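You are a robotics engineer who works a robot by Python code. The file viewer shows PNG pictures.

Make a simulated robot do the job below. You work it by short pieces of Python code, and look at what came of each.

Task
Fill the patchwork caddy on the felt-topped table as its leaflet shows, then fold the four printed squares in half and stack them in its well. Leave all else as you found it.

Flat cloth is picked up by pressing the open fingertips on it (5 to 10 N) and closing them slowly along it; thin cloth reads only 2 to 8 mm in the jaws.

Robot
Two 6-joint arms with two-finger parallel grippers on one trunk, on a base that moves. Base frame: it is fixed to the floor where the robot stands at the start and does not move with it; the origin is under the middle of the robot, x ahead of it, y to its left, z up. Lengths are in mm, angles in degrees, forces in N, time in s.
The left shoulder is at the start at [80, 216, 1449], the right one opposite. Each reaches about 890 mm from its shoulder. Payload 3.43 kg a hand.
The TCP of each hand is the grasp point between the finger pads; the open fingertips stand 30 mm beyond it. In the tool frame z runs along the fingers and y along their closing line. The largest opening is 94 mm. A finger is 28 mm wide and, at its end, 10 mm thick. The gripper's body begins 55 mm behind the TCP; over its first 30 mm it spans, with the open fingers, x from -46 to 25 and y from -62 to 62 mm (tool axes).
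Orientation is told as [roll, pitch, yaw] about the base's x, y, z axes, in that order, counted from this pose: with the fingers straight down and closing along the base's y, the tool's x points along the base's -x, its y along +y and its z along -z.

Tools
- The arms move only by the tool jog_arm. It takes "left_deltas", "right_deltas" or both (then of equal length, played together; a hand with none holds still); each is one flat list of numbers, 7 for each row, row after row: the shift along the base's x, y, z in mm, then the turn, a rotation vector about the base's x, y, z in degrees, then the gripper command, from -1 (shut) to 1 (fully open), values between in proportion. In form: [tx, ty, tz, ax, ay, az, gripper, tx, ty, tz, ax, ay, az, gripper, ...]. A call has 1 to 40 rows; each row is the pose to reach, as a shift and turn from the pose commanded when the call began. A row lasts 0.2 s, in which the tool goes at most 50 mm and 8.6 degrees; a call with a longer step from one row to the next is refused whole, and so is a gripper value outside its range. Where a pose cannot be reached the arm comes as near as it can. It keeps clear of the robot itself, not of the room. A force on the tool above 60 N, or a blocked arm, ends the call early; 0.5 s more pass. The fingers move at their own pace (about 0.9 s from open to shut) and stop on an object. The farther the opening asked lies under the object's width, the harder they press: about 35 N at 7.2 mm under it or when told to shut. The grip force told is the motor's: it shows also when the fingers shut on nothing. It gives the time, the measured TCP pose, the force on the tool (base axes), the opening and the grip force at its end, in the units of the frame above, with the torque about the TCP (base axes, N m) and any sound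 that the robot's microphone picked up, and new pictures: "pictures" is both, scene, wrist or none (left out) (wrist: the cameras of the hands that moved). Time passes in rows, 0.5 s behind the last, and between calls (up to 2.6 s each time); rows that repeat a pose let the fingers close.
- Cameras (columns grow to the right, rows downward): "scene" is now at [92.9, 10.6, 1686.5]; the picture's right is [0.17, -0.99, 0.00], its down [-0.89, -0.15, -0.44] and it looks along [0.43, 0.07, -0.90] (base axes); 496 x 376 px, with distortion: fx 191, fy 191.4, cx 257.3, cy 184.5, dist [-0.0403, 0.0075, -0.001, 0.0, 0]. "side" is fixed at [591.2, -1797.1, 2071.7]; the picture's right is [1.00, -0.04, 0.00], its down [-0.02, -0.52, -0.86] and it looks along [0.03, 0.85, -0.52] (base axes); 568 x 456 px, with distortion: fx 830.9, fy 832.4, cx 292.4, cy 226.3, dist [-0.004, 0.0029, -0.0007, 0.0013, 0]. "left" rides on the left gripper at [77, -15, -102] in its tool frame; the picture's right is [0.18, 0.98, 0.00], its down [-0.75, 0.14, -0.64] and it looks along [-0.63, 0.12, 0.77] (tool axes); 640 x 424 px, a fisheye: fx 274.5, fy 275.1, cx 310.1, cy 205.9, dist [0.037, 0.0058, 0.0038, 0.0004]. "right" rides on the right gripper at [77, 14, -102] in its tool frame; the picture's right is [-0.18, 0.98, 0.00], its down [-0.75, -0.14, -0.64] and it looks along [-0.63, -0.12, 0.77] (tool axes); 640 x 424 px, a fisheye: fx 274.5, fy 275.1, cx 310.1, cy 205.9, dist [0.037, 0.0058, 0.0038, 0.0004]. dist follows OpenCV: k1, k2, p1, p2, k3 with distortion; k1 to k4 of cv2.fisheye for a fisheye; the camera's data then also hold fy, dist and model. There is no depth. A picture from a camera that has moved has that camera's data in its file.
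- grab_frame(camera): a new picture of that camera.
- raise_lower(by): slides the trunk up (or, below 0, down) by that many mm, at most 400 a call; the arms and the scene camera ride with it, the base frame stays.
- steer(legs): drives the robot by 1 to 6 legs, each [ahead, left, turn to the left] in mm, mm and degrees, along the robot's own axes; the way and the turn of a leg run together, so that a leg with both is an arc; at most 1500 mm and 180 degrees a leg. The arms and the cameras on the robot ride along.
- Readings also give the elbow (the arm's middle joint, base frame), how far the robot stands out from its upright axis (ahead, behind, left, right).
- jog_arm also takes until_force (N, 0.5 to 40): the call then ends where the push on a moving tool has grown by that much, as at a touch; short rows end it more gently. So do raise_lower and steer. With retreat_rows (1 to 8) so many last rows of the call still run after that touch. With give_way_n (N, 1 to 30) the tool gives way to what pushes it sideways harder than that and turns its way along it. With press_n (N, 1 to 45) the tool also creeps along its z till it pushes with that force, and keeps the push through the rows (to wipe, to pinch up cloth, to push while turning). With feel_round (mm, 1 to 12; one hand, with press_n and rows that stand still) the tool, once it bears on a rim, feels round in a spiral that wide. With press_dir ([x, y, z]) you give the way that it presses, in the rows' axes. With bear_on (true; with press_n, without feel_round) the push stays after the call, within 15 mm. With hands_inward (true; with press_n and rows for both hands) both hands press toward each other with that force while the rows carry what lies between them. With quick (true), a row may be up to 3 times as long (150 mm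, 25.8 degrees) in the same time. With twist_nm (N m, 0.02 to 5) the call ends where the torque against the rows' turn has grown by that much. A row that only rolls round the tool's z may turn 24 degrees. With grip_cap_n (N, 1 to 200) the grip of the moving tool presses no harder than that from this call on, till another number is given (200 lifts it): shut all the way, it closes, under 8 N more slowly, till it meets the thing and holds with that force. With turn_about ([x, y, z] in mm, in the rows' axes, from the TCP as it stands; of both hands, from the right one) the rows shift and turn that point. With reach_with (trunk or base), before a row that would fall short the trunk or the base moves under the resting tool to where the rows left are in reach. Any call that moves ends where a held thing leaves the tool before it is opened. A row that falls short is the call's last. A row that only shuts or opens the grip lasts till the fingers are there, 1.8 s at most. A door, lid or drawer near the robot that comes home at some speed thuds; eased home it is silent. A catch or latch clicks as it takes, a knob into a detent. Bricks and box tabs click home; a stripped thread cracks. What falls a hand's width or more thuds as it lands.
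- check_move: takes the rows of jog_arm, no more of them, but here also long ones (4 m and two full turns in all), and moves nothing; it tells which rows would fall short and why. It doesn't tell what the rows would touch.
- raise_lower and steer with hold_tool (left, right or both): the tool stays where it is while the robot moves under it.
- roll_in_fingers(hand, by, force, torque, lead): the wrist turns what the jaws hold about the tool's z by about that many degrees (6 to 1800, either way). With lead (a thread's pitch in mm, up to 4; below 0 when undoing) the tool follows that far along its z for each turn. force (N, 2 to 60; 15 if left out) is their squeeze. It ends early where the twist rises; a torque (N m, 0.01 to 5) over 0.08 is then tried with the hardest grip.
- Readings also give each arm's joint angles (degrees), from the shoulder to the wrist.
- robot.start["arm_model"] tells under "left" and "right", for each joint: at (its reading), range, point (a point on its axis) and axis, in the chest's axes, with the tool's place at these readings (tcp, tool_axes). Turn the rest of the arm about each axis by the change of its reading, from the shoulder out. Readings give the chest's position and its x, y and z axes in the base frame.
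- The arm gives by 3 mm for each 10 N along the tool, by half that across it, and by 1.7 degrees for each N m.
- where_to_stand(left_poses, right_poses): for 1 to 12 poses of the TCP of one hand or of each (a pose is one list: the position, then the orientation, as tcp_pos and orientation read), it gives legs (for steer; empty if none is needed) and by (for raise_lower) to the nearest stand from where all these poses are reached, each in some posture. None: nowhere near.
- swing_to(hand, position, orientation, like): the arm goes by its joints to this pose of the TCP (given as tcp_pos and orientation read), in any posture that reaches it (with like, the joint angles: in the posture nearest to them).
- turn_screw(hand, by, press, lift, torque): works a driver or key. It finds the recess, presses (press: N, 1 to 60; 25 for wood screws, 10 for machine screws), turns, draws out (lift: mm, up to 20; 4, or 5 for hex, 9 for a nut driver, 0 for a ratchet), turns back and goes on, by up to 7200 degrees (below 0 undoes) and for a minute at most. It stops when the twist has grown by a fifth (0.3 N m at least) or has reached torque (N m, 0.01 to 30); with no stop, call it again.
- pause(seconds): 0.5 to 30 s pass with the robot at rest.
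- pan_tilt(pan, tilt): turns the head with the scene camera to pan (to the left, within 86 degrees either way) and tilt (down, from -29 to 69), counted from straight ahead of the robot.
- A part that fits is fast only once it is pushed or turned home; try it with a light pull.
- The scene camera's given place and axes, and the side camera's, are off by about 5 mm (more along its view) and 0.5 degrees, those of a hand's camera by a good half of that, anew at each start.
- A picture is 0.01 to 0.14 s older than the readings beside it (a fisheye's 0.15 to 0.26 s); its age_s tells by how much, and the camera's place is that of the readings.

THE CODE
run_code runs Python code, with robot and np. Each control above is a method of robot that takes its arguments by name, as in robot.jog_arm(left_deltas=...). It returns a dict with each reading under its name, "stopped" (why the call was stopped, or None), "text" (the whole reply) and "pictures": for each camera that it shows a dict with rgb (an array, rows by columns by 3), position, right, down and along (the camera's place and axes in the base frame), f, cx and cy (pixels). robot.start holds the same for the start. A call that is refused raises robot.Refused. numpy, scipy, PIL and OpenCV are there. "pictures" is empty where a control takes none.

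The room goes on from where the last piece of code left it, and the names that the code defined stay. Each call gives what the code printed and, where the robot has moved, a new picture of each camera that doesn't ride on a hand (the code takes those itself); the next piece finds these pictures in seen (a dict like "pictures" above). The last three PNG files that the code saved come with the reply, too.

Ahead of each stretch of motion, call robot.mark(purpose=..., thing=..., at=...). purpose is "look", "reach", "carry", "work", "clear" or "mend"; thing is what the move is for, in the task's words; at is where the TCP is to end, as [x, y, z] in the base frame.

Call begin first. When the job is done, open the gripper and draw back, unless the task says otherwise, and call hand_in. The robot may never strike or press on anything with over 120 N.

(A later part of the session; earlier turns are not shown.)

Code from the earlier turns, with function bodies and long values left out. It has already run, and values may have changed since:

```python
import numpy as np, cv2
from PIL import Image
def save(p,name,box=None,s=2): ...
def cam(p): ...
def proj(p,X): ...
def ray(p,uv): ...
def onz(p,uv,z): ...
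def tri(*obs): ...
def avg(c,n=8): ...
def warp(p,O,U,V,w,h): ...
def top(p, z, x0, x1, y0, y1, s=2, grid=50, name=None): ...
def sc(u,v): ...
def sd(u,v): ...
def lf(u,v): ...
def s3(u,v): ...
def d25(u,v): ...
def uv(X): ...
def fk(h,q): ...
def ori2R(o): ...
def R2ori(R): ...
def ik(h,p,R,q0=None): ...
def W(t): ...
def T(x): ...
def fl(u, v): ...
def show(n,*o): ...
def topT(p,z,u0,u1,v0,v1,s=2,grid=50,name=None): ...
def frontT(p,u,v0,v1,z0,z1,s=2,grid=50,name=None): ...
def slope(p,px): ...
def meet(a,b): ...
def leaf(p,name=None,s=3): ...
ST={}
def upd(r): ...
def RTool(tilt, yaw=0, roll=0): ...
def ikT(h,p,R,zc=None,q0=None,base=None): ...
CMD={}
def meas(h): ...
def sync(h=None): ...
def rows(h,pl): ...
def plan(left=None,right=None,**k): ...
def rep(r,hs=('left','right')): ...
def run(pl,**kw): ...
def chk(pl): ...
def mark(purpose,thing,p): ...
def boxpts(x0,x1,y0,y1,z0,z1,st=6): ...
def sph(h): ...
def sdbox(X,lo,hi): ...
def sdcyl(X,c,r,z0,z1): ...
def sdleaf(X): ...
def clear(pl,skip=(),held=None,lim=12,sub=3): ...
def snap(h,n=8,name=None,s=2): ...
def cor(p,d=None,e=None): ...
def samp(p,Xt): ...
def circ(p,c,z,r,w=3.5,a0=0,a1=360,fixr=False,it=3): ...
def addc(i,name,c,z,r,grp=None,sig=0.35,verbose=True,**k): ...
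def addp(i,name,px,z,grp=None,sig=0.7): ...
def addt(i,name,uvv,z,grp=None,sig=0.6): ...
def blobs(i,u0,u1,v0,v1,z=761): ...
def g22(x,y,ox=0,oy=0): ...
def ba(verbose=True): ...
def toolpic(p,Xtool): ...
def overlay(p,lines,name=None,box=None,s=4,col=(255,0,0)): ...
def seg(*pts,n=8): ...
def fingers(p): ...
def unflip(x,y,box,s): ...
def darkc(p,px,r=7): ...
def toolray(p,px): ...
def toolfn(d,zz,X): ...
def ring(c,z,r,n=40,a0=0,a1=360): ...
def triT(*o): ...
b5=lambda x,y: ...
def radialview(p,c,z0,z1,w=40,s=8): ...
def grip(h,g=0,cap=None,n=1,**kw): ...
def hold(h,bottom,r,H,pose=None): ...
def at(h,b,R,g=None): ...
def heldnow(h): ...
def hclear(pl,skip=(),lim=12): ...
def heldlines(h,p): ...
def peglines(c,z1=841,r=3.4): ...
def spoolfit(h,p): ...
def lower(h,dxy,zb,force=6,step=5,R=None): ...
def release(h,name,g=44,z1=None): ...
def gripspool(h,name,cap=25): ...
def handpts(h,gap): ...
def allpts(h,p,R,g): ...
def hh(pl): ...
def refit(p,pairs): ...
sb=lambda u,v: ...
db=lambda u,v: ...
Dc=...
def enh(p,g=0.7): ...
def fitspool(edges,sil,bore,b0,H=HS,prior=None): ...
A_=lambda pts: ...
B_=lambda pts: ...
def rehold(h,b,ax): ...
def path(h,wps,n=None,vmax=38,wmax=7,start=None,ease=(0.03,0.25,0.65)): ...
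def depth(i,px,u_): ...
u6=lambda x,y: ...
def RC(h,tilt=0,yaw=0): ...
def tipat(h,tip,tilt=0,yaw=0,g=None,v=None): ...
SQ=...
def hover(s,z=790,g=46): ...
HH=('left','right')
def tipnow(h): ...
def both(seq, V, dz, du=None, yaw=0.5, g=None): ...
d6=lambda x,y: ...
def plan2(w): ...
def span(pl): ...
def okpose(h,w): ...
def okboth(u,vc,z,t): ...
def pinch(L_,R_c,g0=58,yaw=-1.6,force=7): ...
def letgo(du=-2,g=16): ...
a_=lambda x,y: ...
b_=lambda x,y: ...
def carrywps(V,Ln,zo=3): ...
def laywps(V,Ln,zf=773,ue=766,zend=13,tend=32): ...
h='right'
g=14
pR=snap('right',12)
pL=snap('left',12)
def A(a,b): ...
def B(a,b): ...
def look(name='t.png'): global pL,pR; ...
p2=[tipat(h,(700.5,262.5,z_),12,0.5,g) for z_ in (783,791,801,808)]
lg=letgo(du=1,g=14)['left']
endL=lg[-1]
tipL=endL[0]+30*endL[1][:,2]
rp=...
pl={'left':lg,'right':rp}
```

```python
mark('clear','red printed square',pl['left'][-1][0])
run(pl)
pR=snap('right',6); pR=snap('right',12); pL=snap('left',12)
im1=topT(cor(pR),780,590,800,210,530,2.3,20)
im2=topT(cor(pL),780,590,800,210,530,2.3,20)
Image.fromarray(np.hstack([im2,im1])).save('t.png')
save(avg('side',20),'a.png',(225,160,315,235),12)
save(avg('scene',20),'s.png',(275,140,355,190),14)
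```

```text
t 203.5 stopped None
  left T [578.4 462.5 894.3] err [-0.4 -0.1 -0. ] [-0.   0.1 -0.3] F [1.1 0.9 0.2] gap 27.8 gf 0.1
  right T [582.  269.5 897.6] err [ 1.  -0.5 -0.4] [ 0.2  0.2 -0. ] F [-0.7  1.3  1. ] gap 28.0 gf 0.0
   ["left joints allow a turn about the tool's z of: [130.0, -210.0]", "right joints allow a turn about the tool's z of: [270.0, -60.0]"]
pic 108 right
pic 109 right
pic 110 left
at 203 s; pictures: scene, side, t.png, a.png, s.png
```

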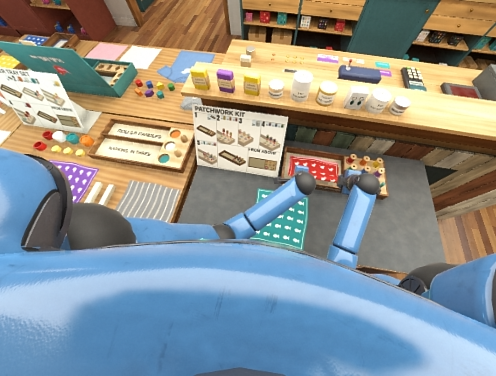

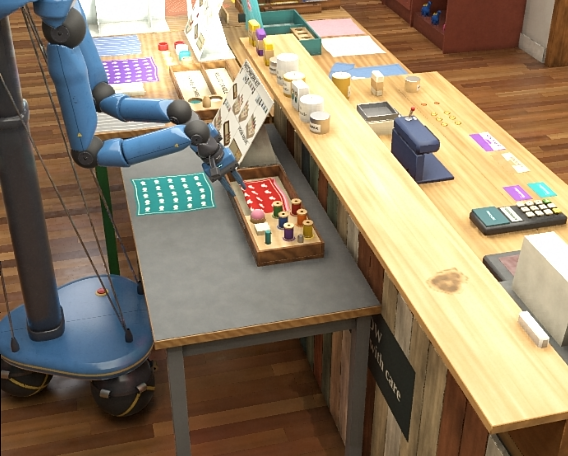

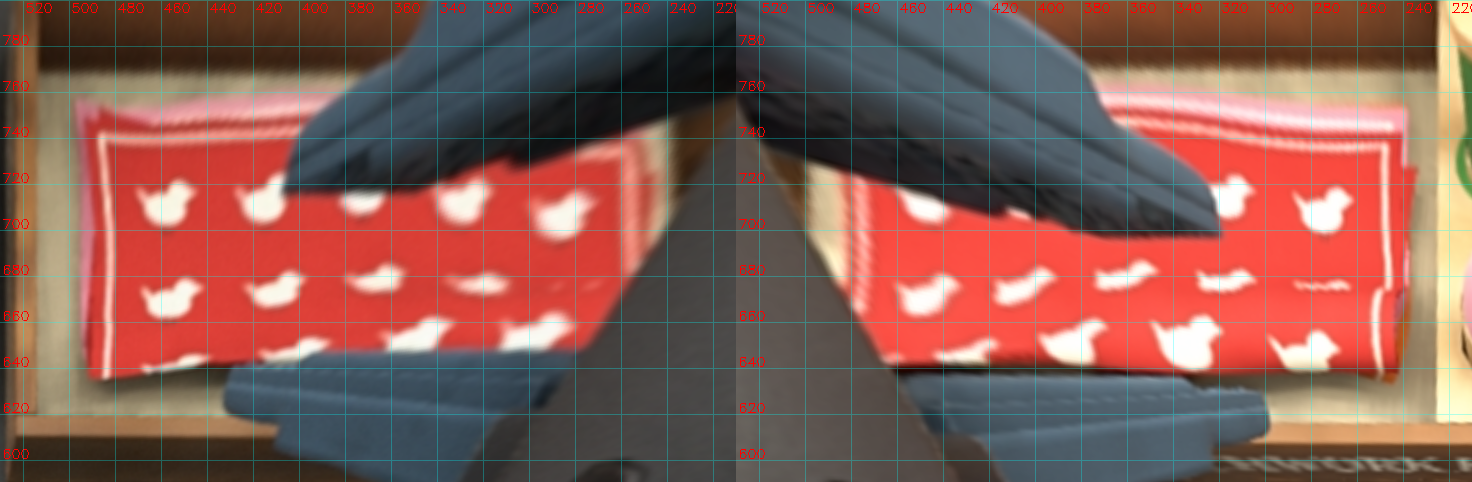

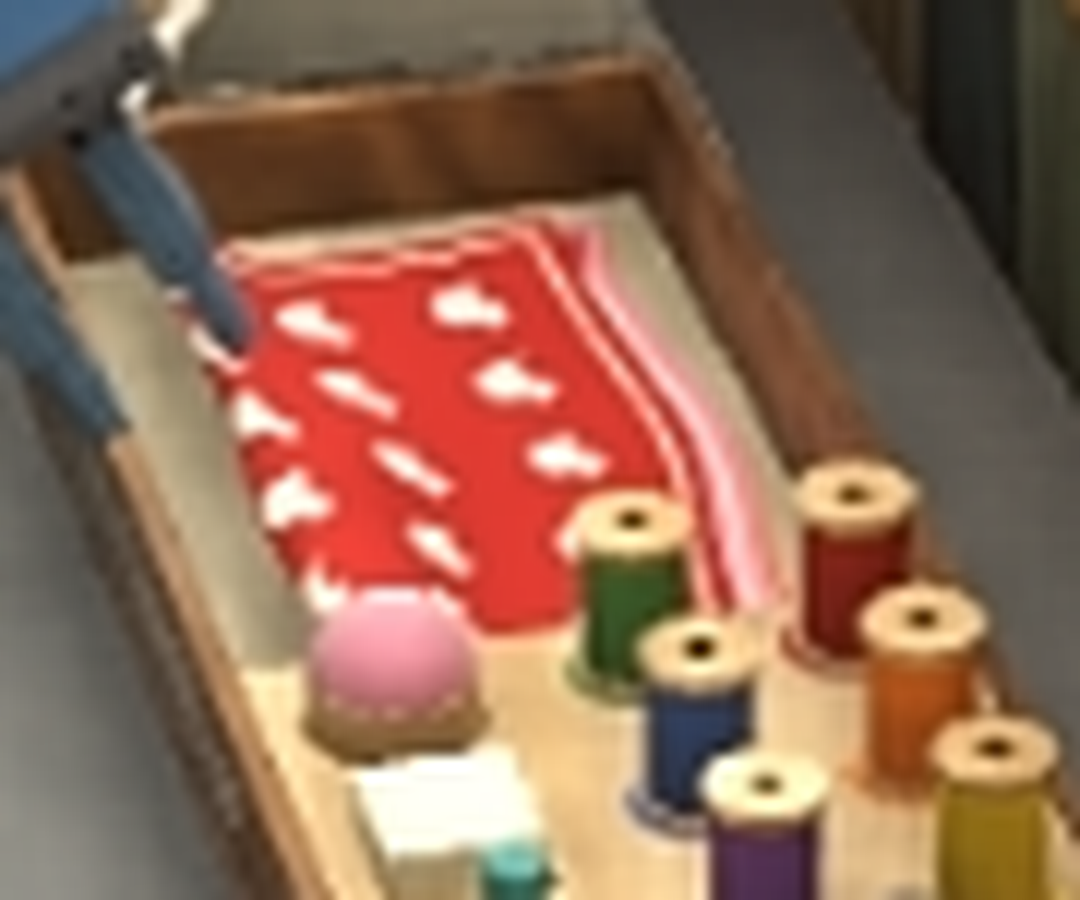

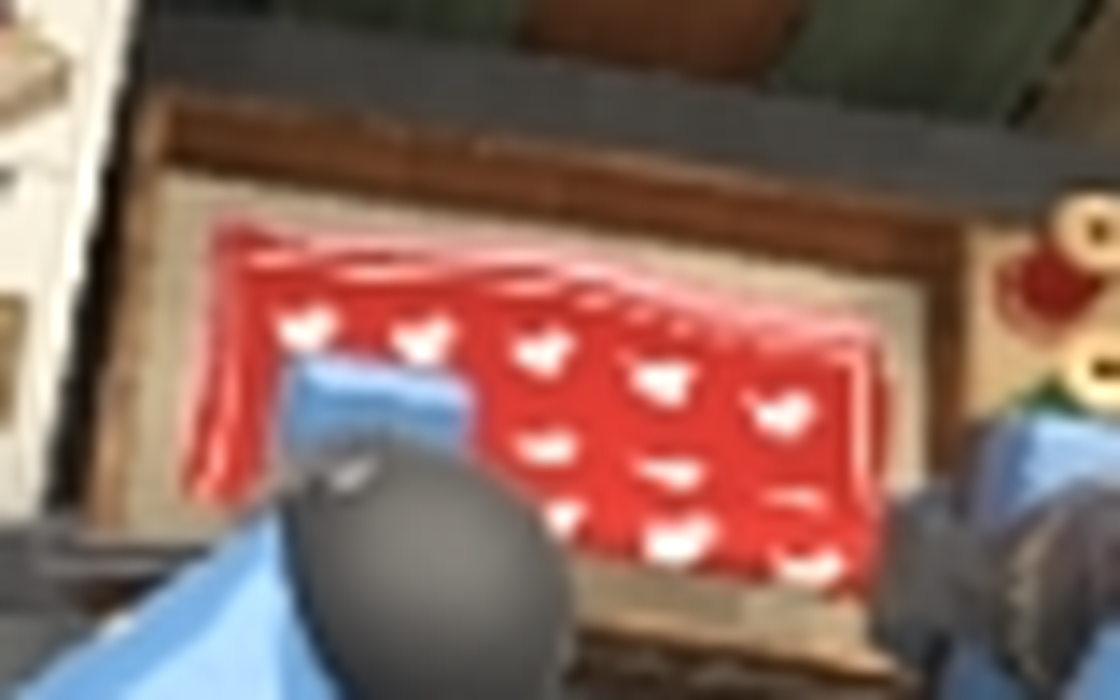

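```python
def triplane(pairs,z=780,s=2.3,u1=800,v1=530):
    A_=np.zeros((3,3)); b=np.zeros(3); rs=[]
    for p,(c,r) in pairs:
        C=T(cor(p)['position']); X=np.array([u1-r/s,v1-c/s,z]); d=(X-C)/np.linalg.norm(X-C); M=np.eye(3)-np.outer(d,d); A_+=M; b+=M@C; rs.append((C,d))
    X=np.linalg.solve(A_,b); return X.round(1),[round(float(np.linalg.norm(np.cross(X-C,d))),1) for C,d in rs]
for nm,a,b in [('row3 d2',(310,345),(982-736,346)),('row3 d3',(432,325),(1093-736,326)),('row3 d4',(553,321),(1204-736,324)),('row2 d1',(186,286),(942-736,282)),('row2 d3',(389,270),(1141-736,266))]:
    print(nm,triplane([(pL,a),(pR,b)]))
print(SQ)
im=topT(avg('scene',20),761.5,270,570,340,670,2.3,25,'s.png')
im=topT(dict(Dc,rgb=avg('side',20)['rgb']) if False else cor(dict(Dc,rgb=avg('side',20)['rgb']),d=np.zeros(6),e=np.zeros(6)),761.5,270,570,340,670,2.3,25,'a.png')
```

```text
row3 d2 (array([639.8, 406. , 794.4]), [0.4, 0.4])
row3 d3 (array([646.2, 359.1, 796.6]), [0.5, 0.5])
row3 d4 (array([645.9, 313.7, 798.5]), [0.2, 0.2])
row2 d1 (array([680.9, 446.5, 774.8]), [0.5, 0.5])
row2 d3 (array([686.9, 356.9, 776.1]), [0.5, 0.5])
{'orange': {'L': (422.5, 311.5), 'R': (417, 115.5)}, 'pink': {'L': (422, 22.5), 'R': (415.8, -173.5)}, 'teal': {'L': (423.5, 601), 'R': (418.5, 405)}, 'red': {'L': (424.5, 890.5), 'R': (419.5, 694.5)}}
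at 203 s; pictures: s.png, a.png
```

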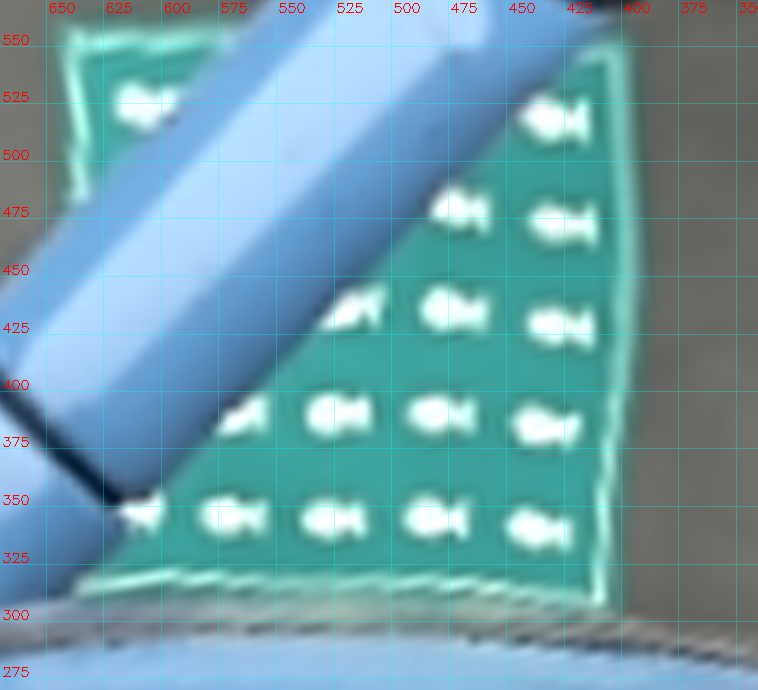

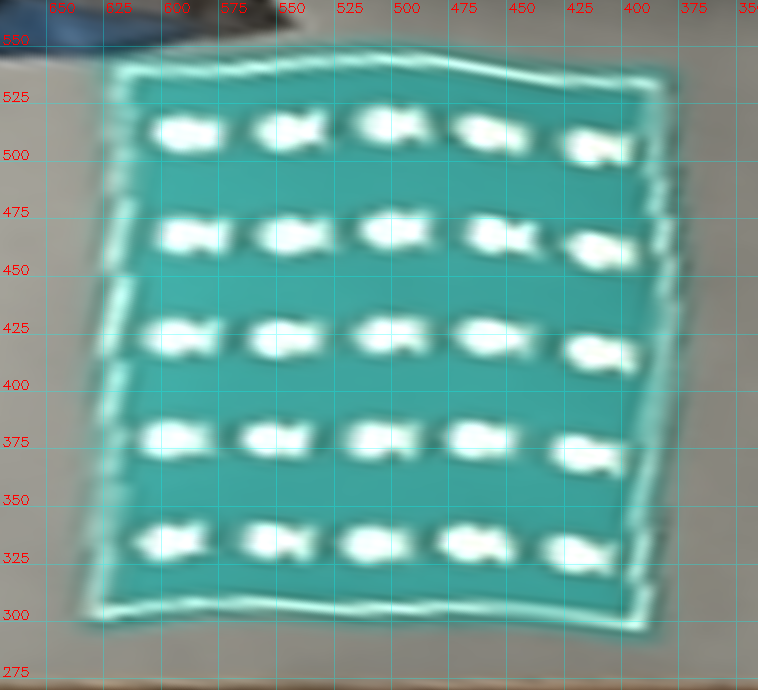

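```python
SQ['teal']={'L':(423.5,601),'R':(417.5,405)}
hv=hover('teal',796,58)
w={'left':[tipat('left',(530,485,876),24,0,40,30),tipat('left',(455,565,848),8,-1.2,54,38),hv['left']+(30,)],
   'right':[tipat('right',(526,290,876),22,0,40,30),tipat('right',(450,369,848),8,-1.2,54,38),hv['right']+(30,)]}
pl=plan2(w); clear(pl,lim=35,skip=('floor',)); hh(pl); chk(pl)
```

```text
left 11 rows; near: {}
right 11 rows; near: {('finger', 'table'): (35.0, 10)}
hand-hand (np.float64(101.2), 0)
every row is in reach
at 203 s; pictures: scene, side
```

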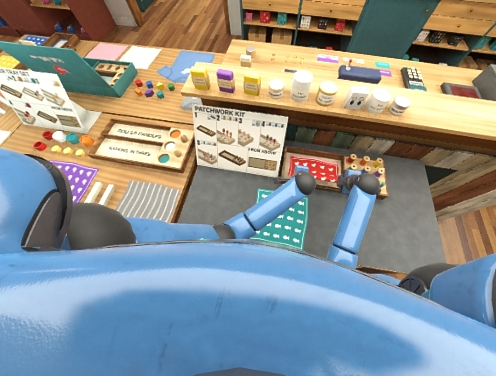

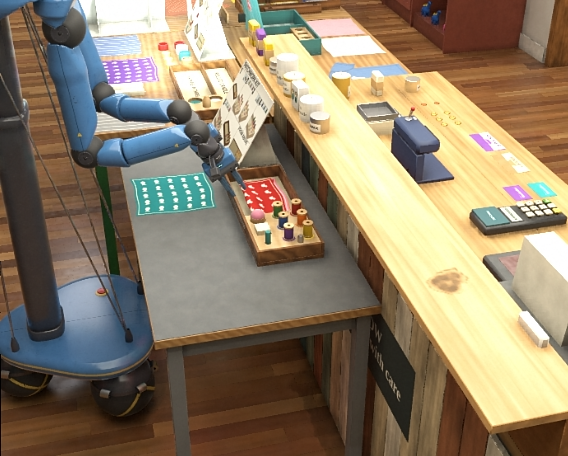

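```python
mark('reach','teal printed square',pl['left'][-1][0]-[0,0,33])
run(pl)
pR=snap('right',6); pR=snap('right',12); pL=snap('left',12)
im1=topT(cor(pR),761.5,270,570,350,520,3.2,25)
im2=topT(cor(pL),761.5,270,570,490,660,3.2,25)
Image.fromarray(np.hstack([im2,im1])).save('t.png')
```

```text
t 206.0 stopped None
  left T [422.8 600.9 825.8] err [-0.7 -0.1 -0.2] [-0.2 -0.1  0.2] F [1.5 0.4 1.2] gap 56.8 gf 0.0
  right T [417.6 404.5 825.7] err [ 0.1 -0.5 -0.3] [ 0.2 -0.1 -0.2] F [-2.8 -0.2  1.9] gap 56.5 gf 0.1
   ["left joints allow a turn about the tool's z of: [110.0, -230.0]", "right joints allow a turn about the tool's z of: [240.0, -90.0]"]
pic 111 right
pic 112 right
pic 113 left
at 206 s; pictures: scene, side, t.png
```

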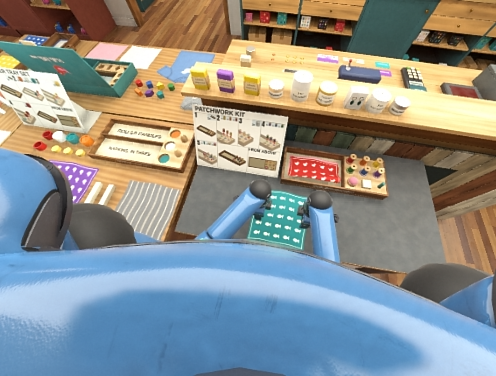

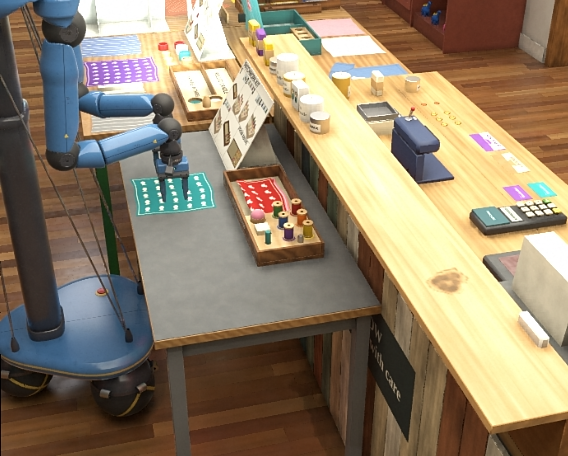

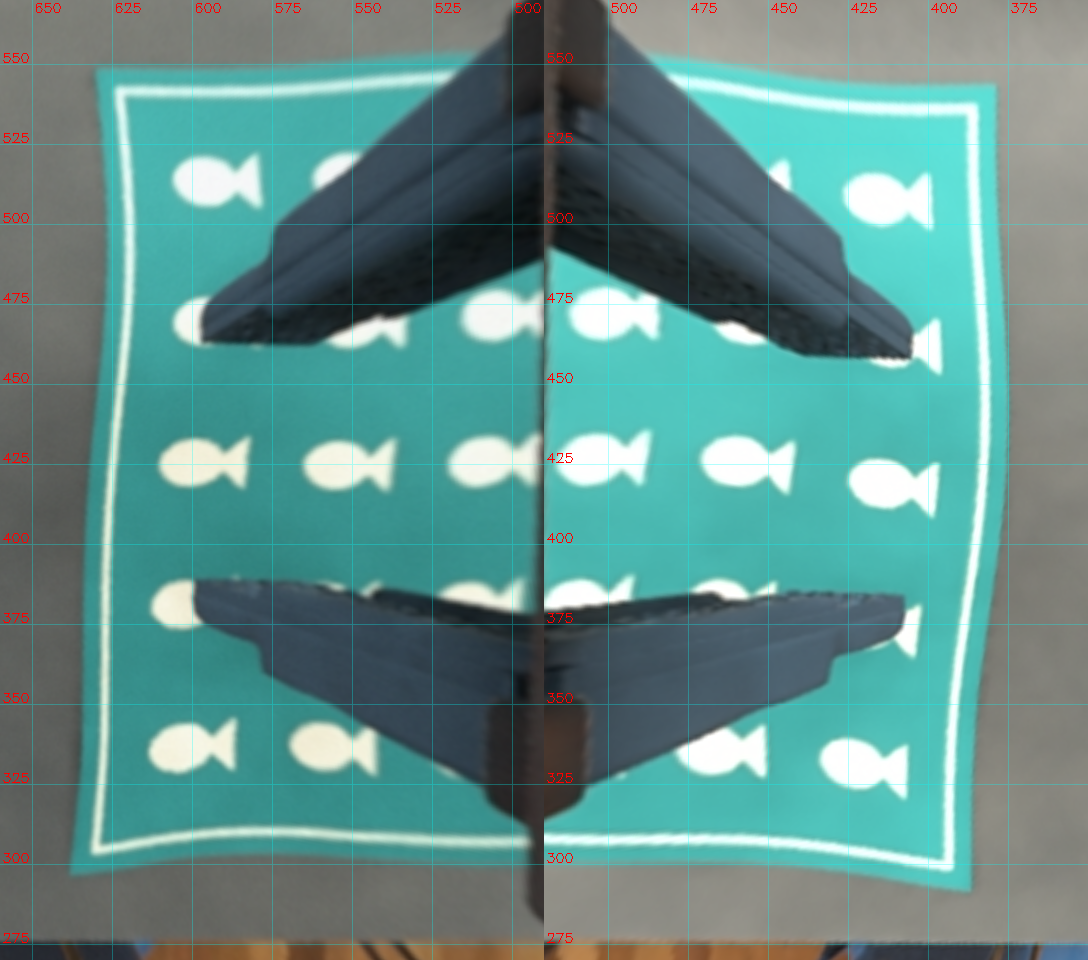

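```python
mark('reach','teal printed square',[424.7,601,793.5])
r=pinch((425,601),(418.4,405))
pR=snap('right',6); pR=snap('right',12); pL=snap('left',12)
im1=topT(cor(pR),761.5,270,570,350,520,3.2,25)
im2=topT(cor(pL),761.5,270,570,490,660,3.2,25)
Image.fromarray(np.hstack([im2,im1])).save('t.png')
for h in HH: print(h,meas(h)[0]+30*meas(h)[1][:,2])
```

```text
t 207.3 stopped None
  left T [424.4 601.2 793.2] err [-0.6  0.2 -0.3] [-0.2 -0.1  0.2] F [-0.3  0.5  1.8] gap 56.8 gf 0.1
  right T [418.6 404.5 793.2] err [ 0.2 -0.5 -0.3] [ 0.2 -0.1 -0.2] F [-3.5  0.3 -0.3] gap 56.5 gf 0.1
   ["left joints allow a turn about the tool's z of: [110.0, -230.0]", "right joints allow a turn about the tool's z of: [240.0, -90.0]"]
t 212.5 stopped None
  left T [423.7 600.9 791.2] err [0. 0. 0.] [0. 0. 0.] F [-2.9  0.5  8.9] gap 1.8 gf 32.8
  right T [418.7 405.2 791.3] err [0. 0. 0.] [0. 0. 0.] F [-3.1 -0.3  6.4] gap 2.5 gf 35.3
   ["left joints allow a turn about the tool's z of: [110.0, -230.0]", "right joints allow a turn about the tool's z of: [240.0, -90.0]"]
pic 114 right
pic 115 right
pic 116 left
left [423.8 600.8 761.2]
right [418.8 405.2 761.3]
at 213 s; pictures: scene, side, t.png
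```

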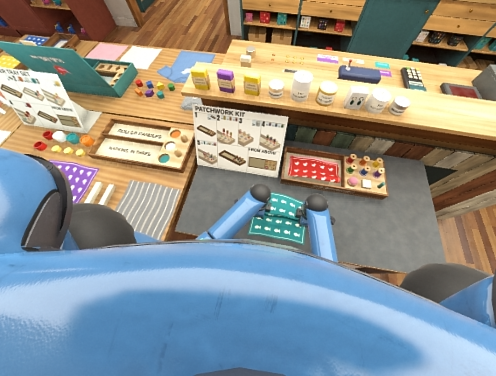

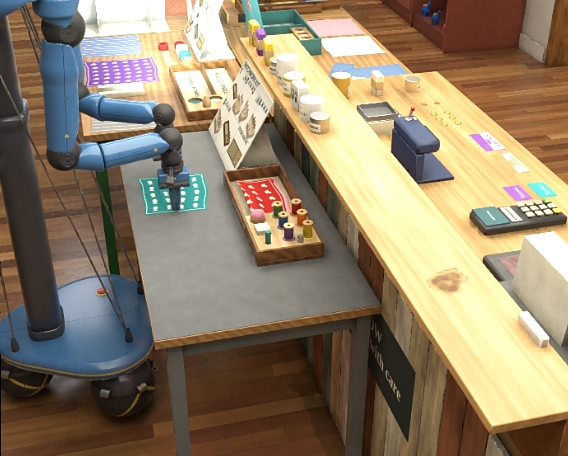

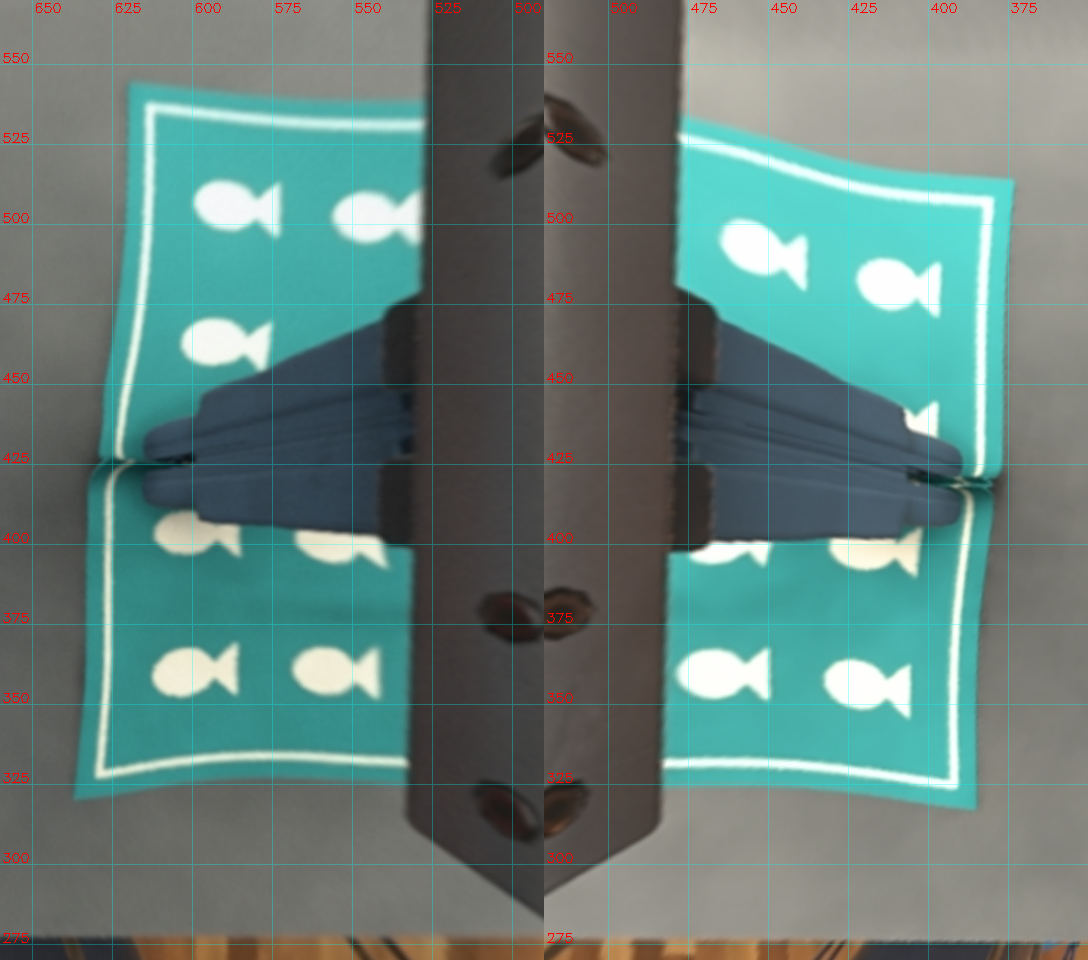

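```python
h='left'; sync(h); t0=tipnow(h); print(t0)
seq=[(0,1.5,7,0),(1.5,3.5,11,-0.2),(5,4,17,-0.4),(9,4,23,-0.6),(12,3.5,27,-0.7),(12.5,2,27,-0.7),(12.5,1.5,27,-0.7)]
pl={'left':[tipat(h,t0+[du,0,dz],tl,-1.6,g) for du,dz,g,tl in seq]}
mark('mend','teal printed square',pl['left'][-1][0])
run(pl)
pL=snap('left',6); pL=snap('left',12); pR=snap('right',12)
im1=topT(cor(pR),761.5,270,570,350,520,3.2,25)
im2=topT(cor(pL),761.5,270,570,490,660,3.2,25)
Image.fromarray(np.hstack([im2,im1])).save('t.png')
save(pL,'L.png',(230,80,410,260),5)
for h in HH: print(h,meas(h)[0]+30*meas(h)[1][:,2],ST[h+'_force'])
```

```text
[423.8 600.8 761.2]
t 214.1 stopped None
  left T [437.  601.4 791.5] err [ 0.3  0.6 -1.2] [-0.1  0.  -0.1] F [-4.7  3.5  6.7] gap 26.8 gf 0.1
   ["left joints allow a turn about the tool's z of: [110.0, -230.0]"]
pic 117 left
pic 118 left
pic 119 right
left [436.6 601.4 761.5] [-5.4, 2.3, 6.7]
right [418.8 405.2 761.3] [-2.9, -1.7, 6.4]
at 214 s; pictures: scene, side, t.png, L.png
```

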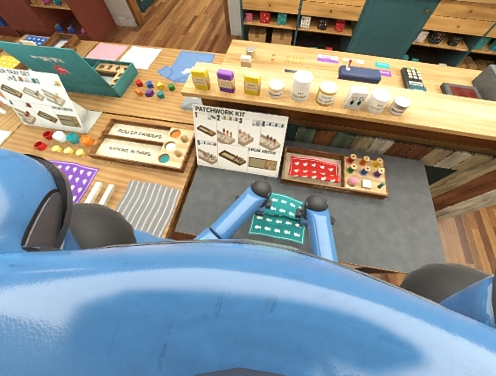

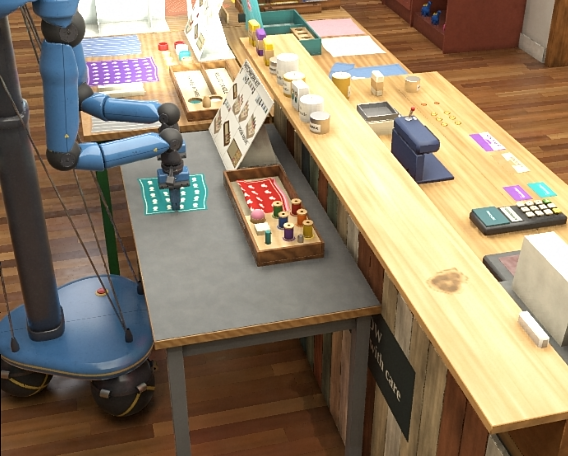

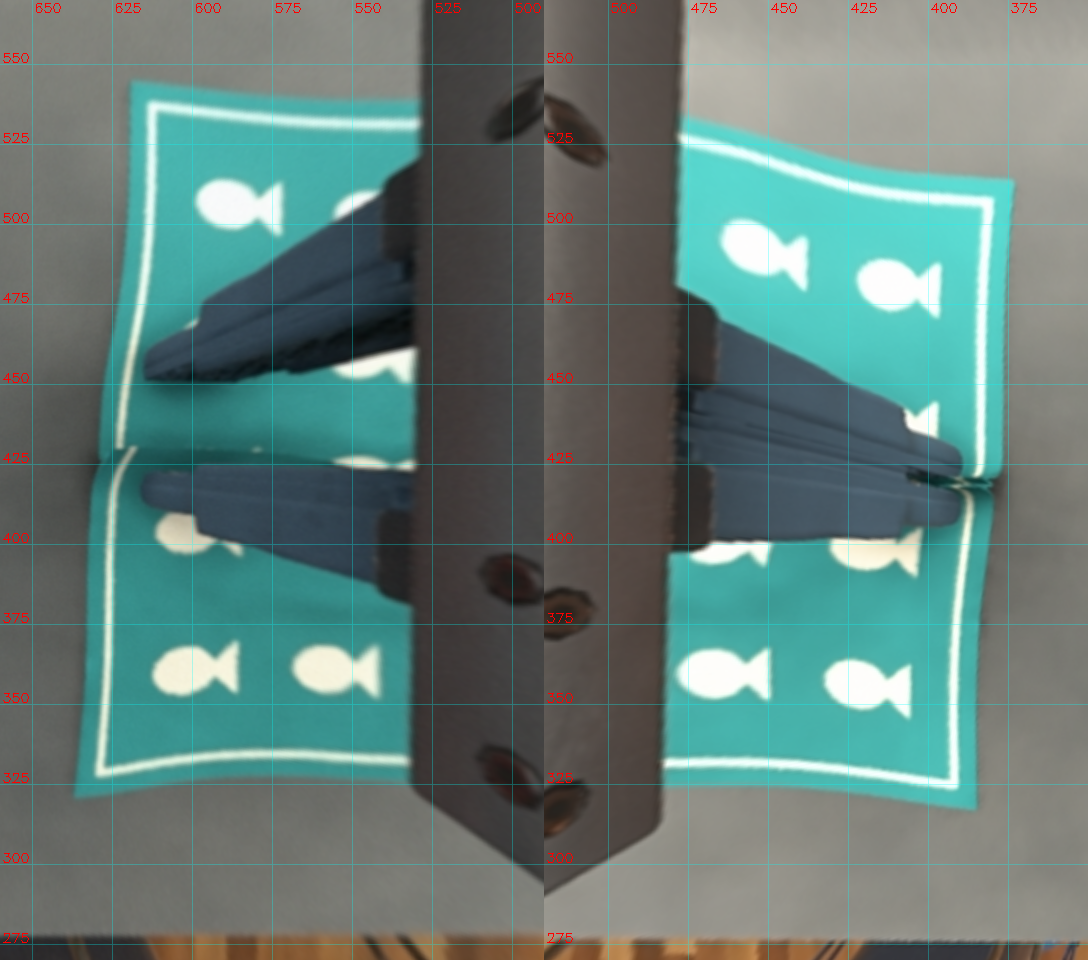

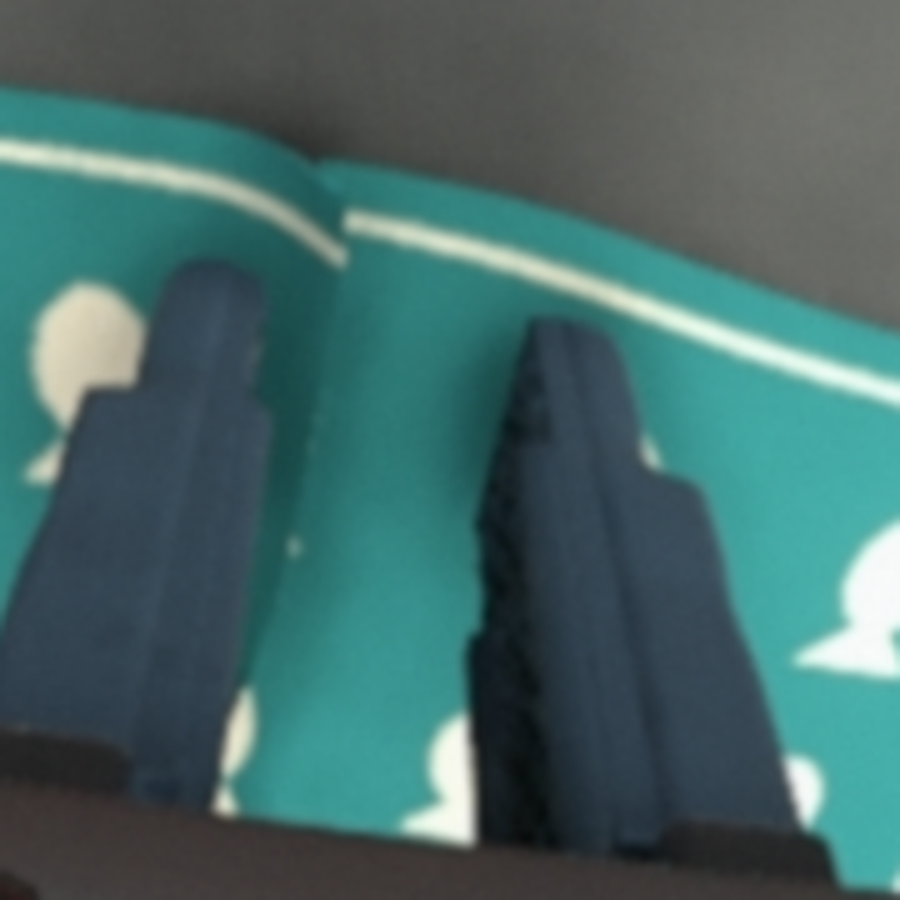

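```python
sync('left'); P_,R_=CMD['left']
fr=[0,0,0.17,0.34,0.5,0.67,0.84,1,1,1]
pl={'left':[(P_+[-9.8*f,-0.4*f,0],R_,27*(1-f)) for f in fr]}
mark('mend','teal printed square',pl['left'][-1][0])
r=run(pl,press_n=7)
pL=snap('left',6); pL=snap('left',12); pR=snap('right',12)
im1=topT(cor(pR),761.5,270,570,350,520,3.2,25)
im2=topT(cor(pL),761.5,270,570,490,660,3.2,25)
Image.fromarray(np.hstack([im2,im1])).save('t.png')
save(pL,'L.png',(230,80,410,260),5)
for h in HH: print(h,meas(h)[0]+30*meas(h)[1][:,2],ST[h+'_force'])
```

```text
t 216.4 stopped None
  left T [430.7 599.9 791.3] err [0. 0. 0.] [0. 0. 0.] F [4.7 1.  8.6] gap 3.0 gf 4.6
   ["left joints allow a turn about the tool's z of: [110.0, -230.0]"]
pic 120 left
pic 121 left
pic 122 right
left [430.7 599.9 761.3] [4.4, 2.0, 8.6]
right [418.9 405.2 761.3] [-3.7, -1.6, 7.4]
at 216 s; pictures: scene, side, t.png, L.png
```

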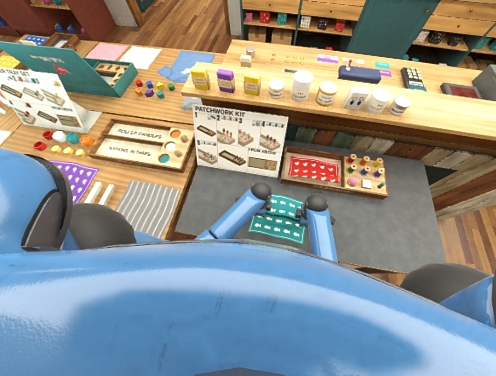

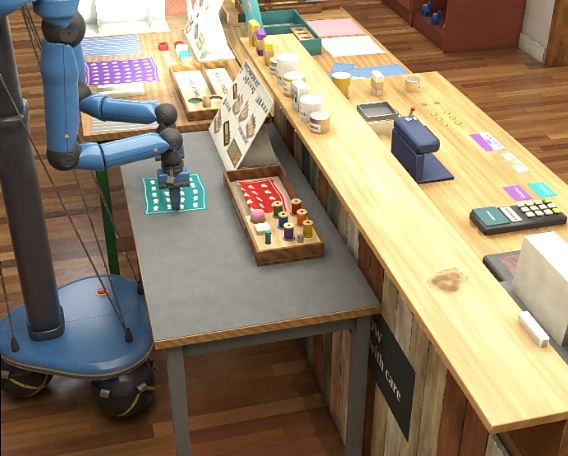

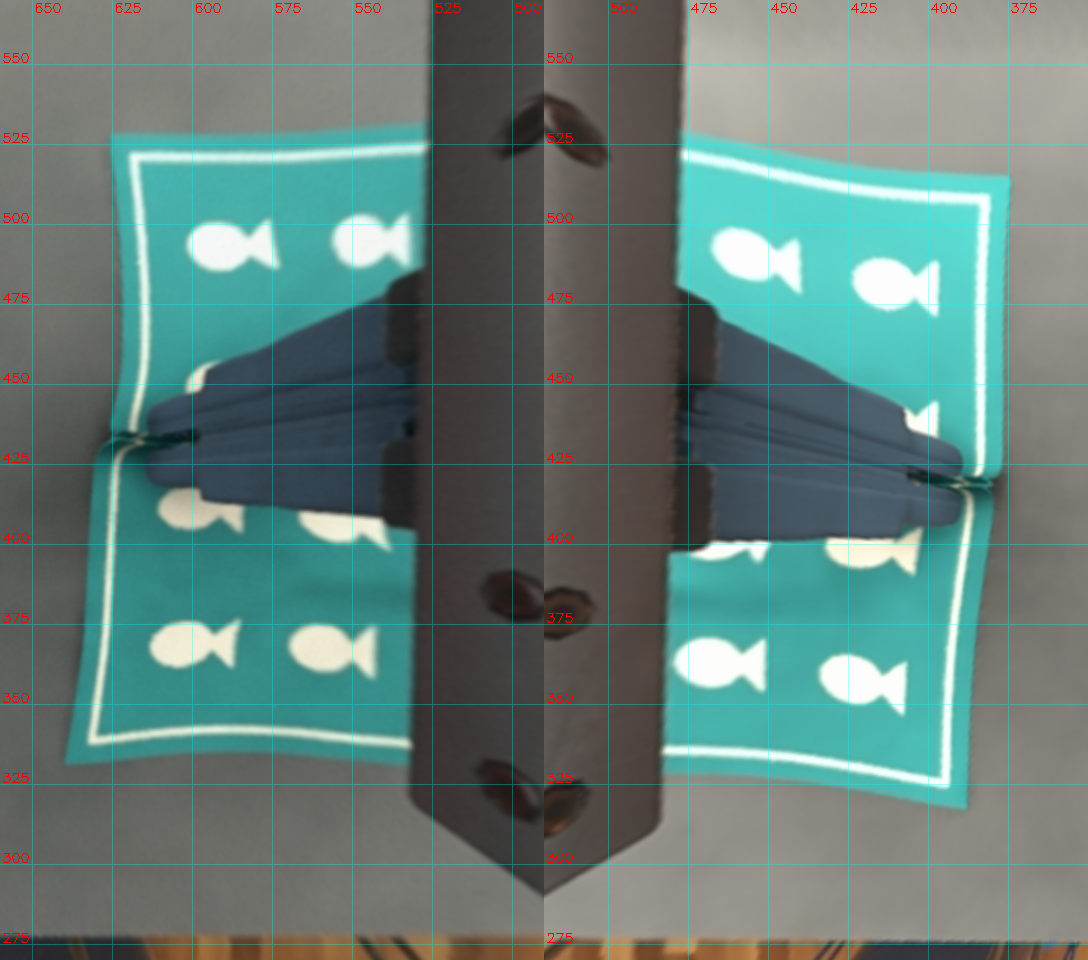

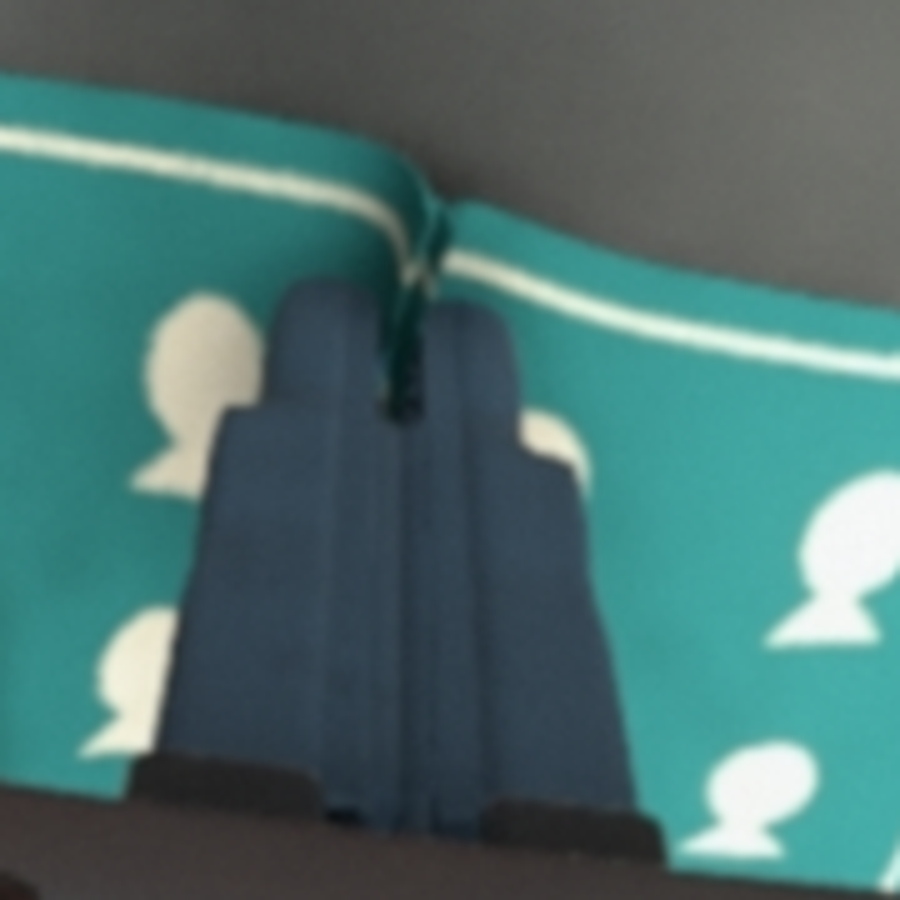

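```python
r=robot.grab_frame(camera='left'); print(r['text'][:900]); print([k for k in r])
sync()
V={'left':464.5,'right':269.5}; Ln={'left':103,'right':104}
pl=plan2(carrywps(V,Ln)); span(pl); clear(pl,lim=30,skip=('table','floor')); hh(pl); chk(pl)
```

```text
taken
['stopped', 'text', 'taken', 'pictures']
span [195.1 195.1 195.1 195.1 195.1 195.1 194.9 194.8 194.9 195.  195.  195.
 195.  195.  195. ]
left 15 rows; near: {}
right 15 rows; near: {}
hand-hand (np.float64(102.8), 7)
every row is in reach
at 216 s; pictures: scene, side
```

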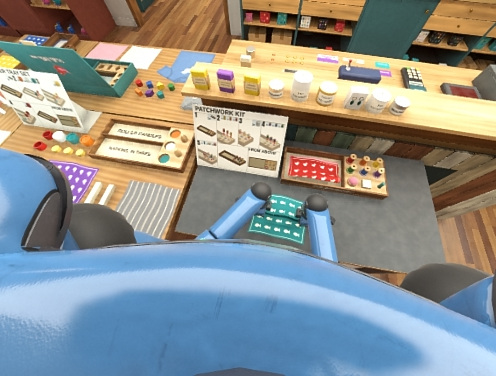

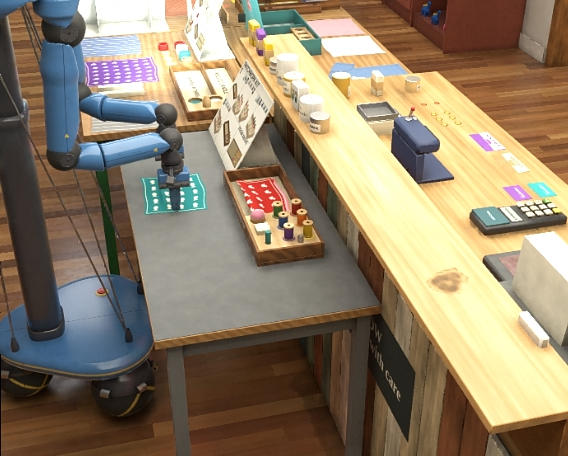

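```python
r=upd(robot.pause(seconds=0.5)); rep(r,['left','right'])
```

```text
t 216.9 stopped None
  left T [430.8 599.9 791.2] err [ 0.1 -0.  -0.1] [0. 0. 0.] F [4.9 1.2 8.4] gap 3.0 gf 4.2
  right T [418.8 405.2 791.3] err [0. 0. 0.] [0. 0. 0.] F [-4.  -0.4  7.5] gap 2.5 gf 35.5
at 217 s; pictures: scene, side
```

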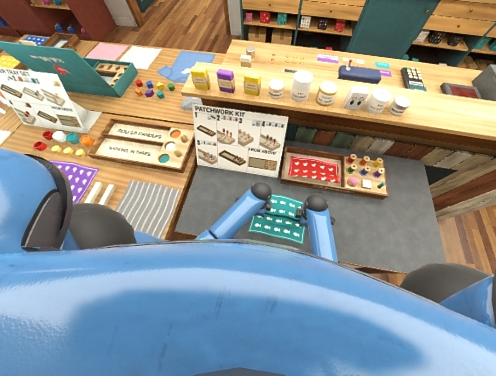

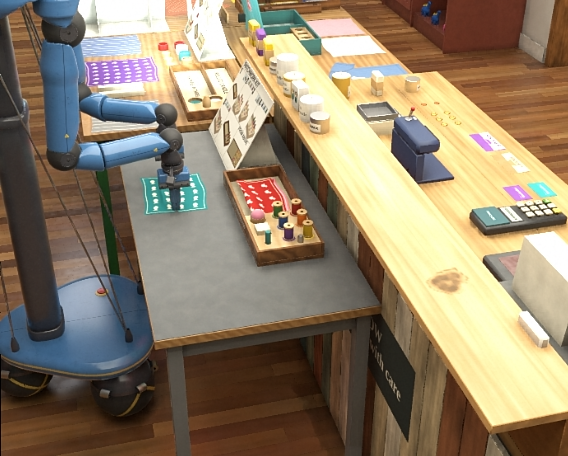

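```python
print(rows('left',[(CMD['left'][0],CMD['left'][1],0)]))
mark('reach','teal printed square',CMD['left'][0])
r=run({'left':[(CMD['left'][0],CMD['left'][1],0)]})
print(r['text'][:1200])
```

```text
[0.0, 0.0, 0.0, 0.0, 0.0, 0.0, -1.0]
t 217.2 stopped None
  left T [430.8 599.9 791.2] err [ 0.1 -0.  -0.1] [0. 0. 0.] F [4.7 1.3 8.3] gap 3.0 gf 4.0
   ["left joints allow a turn about the tool's z of: [110.0, -230.0]"]
clock: 217.2
left_tcp_pos: [284.8, 681.4, 791.2]
left_orientation: [0.0, 0.0, -78.5]
left_force: [4.3, 2.3, 8.3]
left_mean force: [4.37, 2.25, 8.35]
left_moment: [-0.05, -0.15, 0.26]
left_finger_gap: 3.0
left_finger_force: 4.0
left_joint angles: [-33.4, -3.5, 0.0, 96.1, 0.0, -92.7, -58.7]
left_elbow: [-15.0, 790.0, 1019.0]
right_tcp_pos: [316.9, 489.0, 791.3]
right_orientation: [-0.2, 0.0, 101.1]
right_force: [-3.8, -1.4, 7.4]
right_mean force: [-3.81, -1.33, 7.43]
right_moment: [-0.14, -0.35, 0.04]
right_finger_gap: 2.5
right_finger_force: 34.9
right_joint angles: [-11.3, -13.6, 0.0, 105.6, 0.0, -92.0, -76.2]
right_elbow: [28.0, 355.0, 1022.0]
left joints allow a turn about the tool's z of: [110.0, -230.0]
trunk travel left (down, up): [-714.0, 126.0]
robot x, y, heading: [-54.9, 567.3, 13.4]
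stands out: [410.0, 380.0, 360.0, 380.0]
chest position: [-56.8, 566.5, 1382.5]
chest axes: [[0.9723, 0.2337, 0.0006], [-0.2337, 0.9723, -0.0002], [-0.0006, 0.0001, 1.0]]
head pan, tilt: [9.6, 64.0]
at 217 s; pictures: scene, side
```

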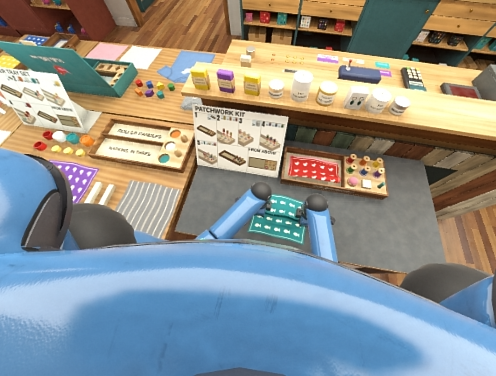

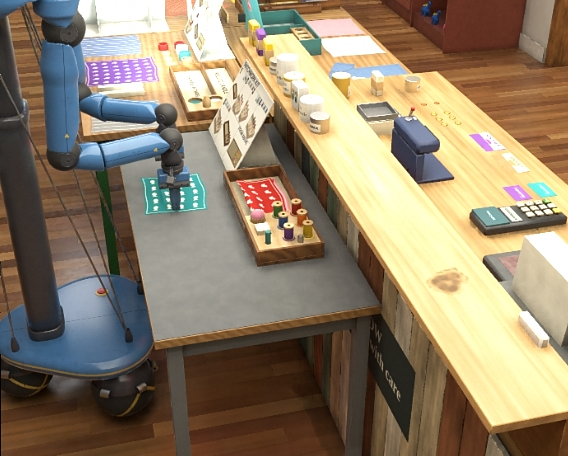

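```python
r=run({'left':[(CMD['left'][0],CMD['left'][1],0)]},grip_cap_n=30)
```

```text
t 217.8 stopped None
  left T [430.9 599.8 791.3] err [ 0.2 -0.   0. ] [-0.1  0.2 -0. ] F [4.7 1.3 8.1] gap 2.2 gf 34.6
   ["left joints allow a turn about the tool's z of: [110.0, -230.0]"]
at 218 s; pictures: scene, side
```

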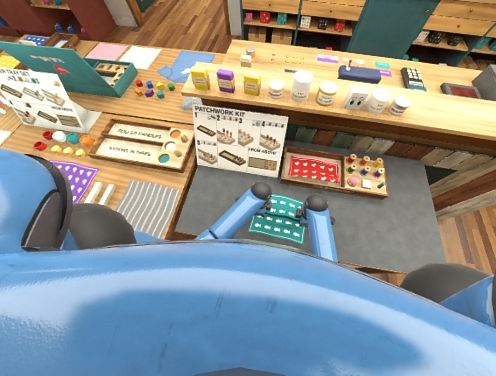

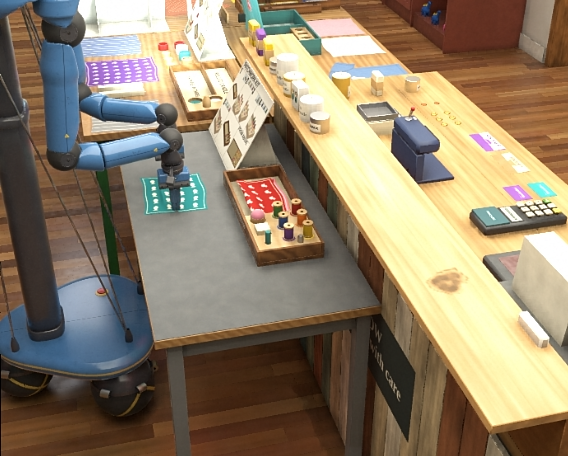

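```python
V={'left':462.5,'right':267.5}; Ln={'left':103,'right':104}
pl=plan2(carrywps(V,Ln)); span(pl); clear(pl,lim=30,skip=('table','floor')); hh(pl)
mark('carry','teal printed square',pl['left'][-1][0])
r=run(pl)
sync()
pL=snap('left',6); pL=snap('left',12); pR=snap('right',12)
save(np.hstack([pL['rgb'][20:260,180:460],pR['rgb'][20:260,180:460]]),'L.png',None,2.6)
save(avg('side',12),'a.png',(190,110,330,250),7)
```

```text
span [195.1 195.1 195.1 195.1 195.1 195.1 194.9 194.8 194.9 195.  195.  195.
 195.  195.  195. ]
left 15 rows; near: {}
right 15 rows; near: {}
hand-hand (np.float64(102.8), 7)
t 221.3 stopped None
  left T [561.  463.1 959.9] err [-3.2  0.6 -4.1] [-0.   0.9 -0.6] F [-2.1  0.9  0.5] gap 2.2 gf 34.9
  right T [564.4 266.9 962. ] err [ 0.2 -0.6 -3. ] [0.2 0.1 0.1] F [-4.4  0.1  0.3] gap 2.5 gf 34.7
   ["left joints allow a turn about the tool's z of: [120.0, -220.0]", "right joints allow a turn about the tool's z of: [270.0, -70.0]"]
pic 123 left
pic 124 left
pic 125 right
at 222 s; pictures: scene, side, L.png, a.png
```

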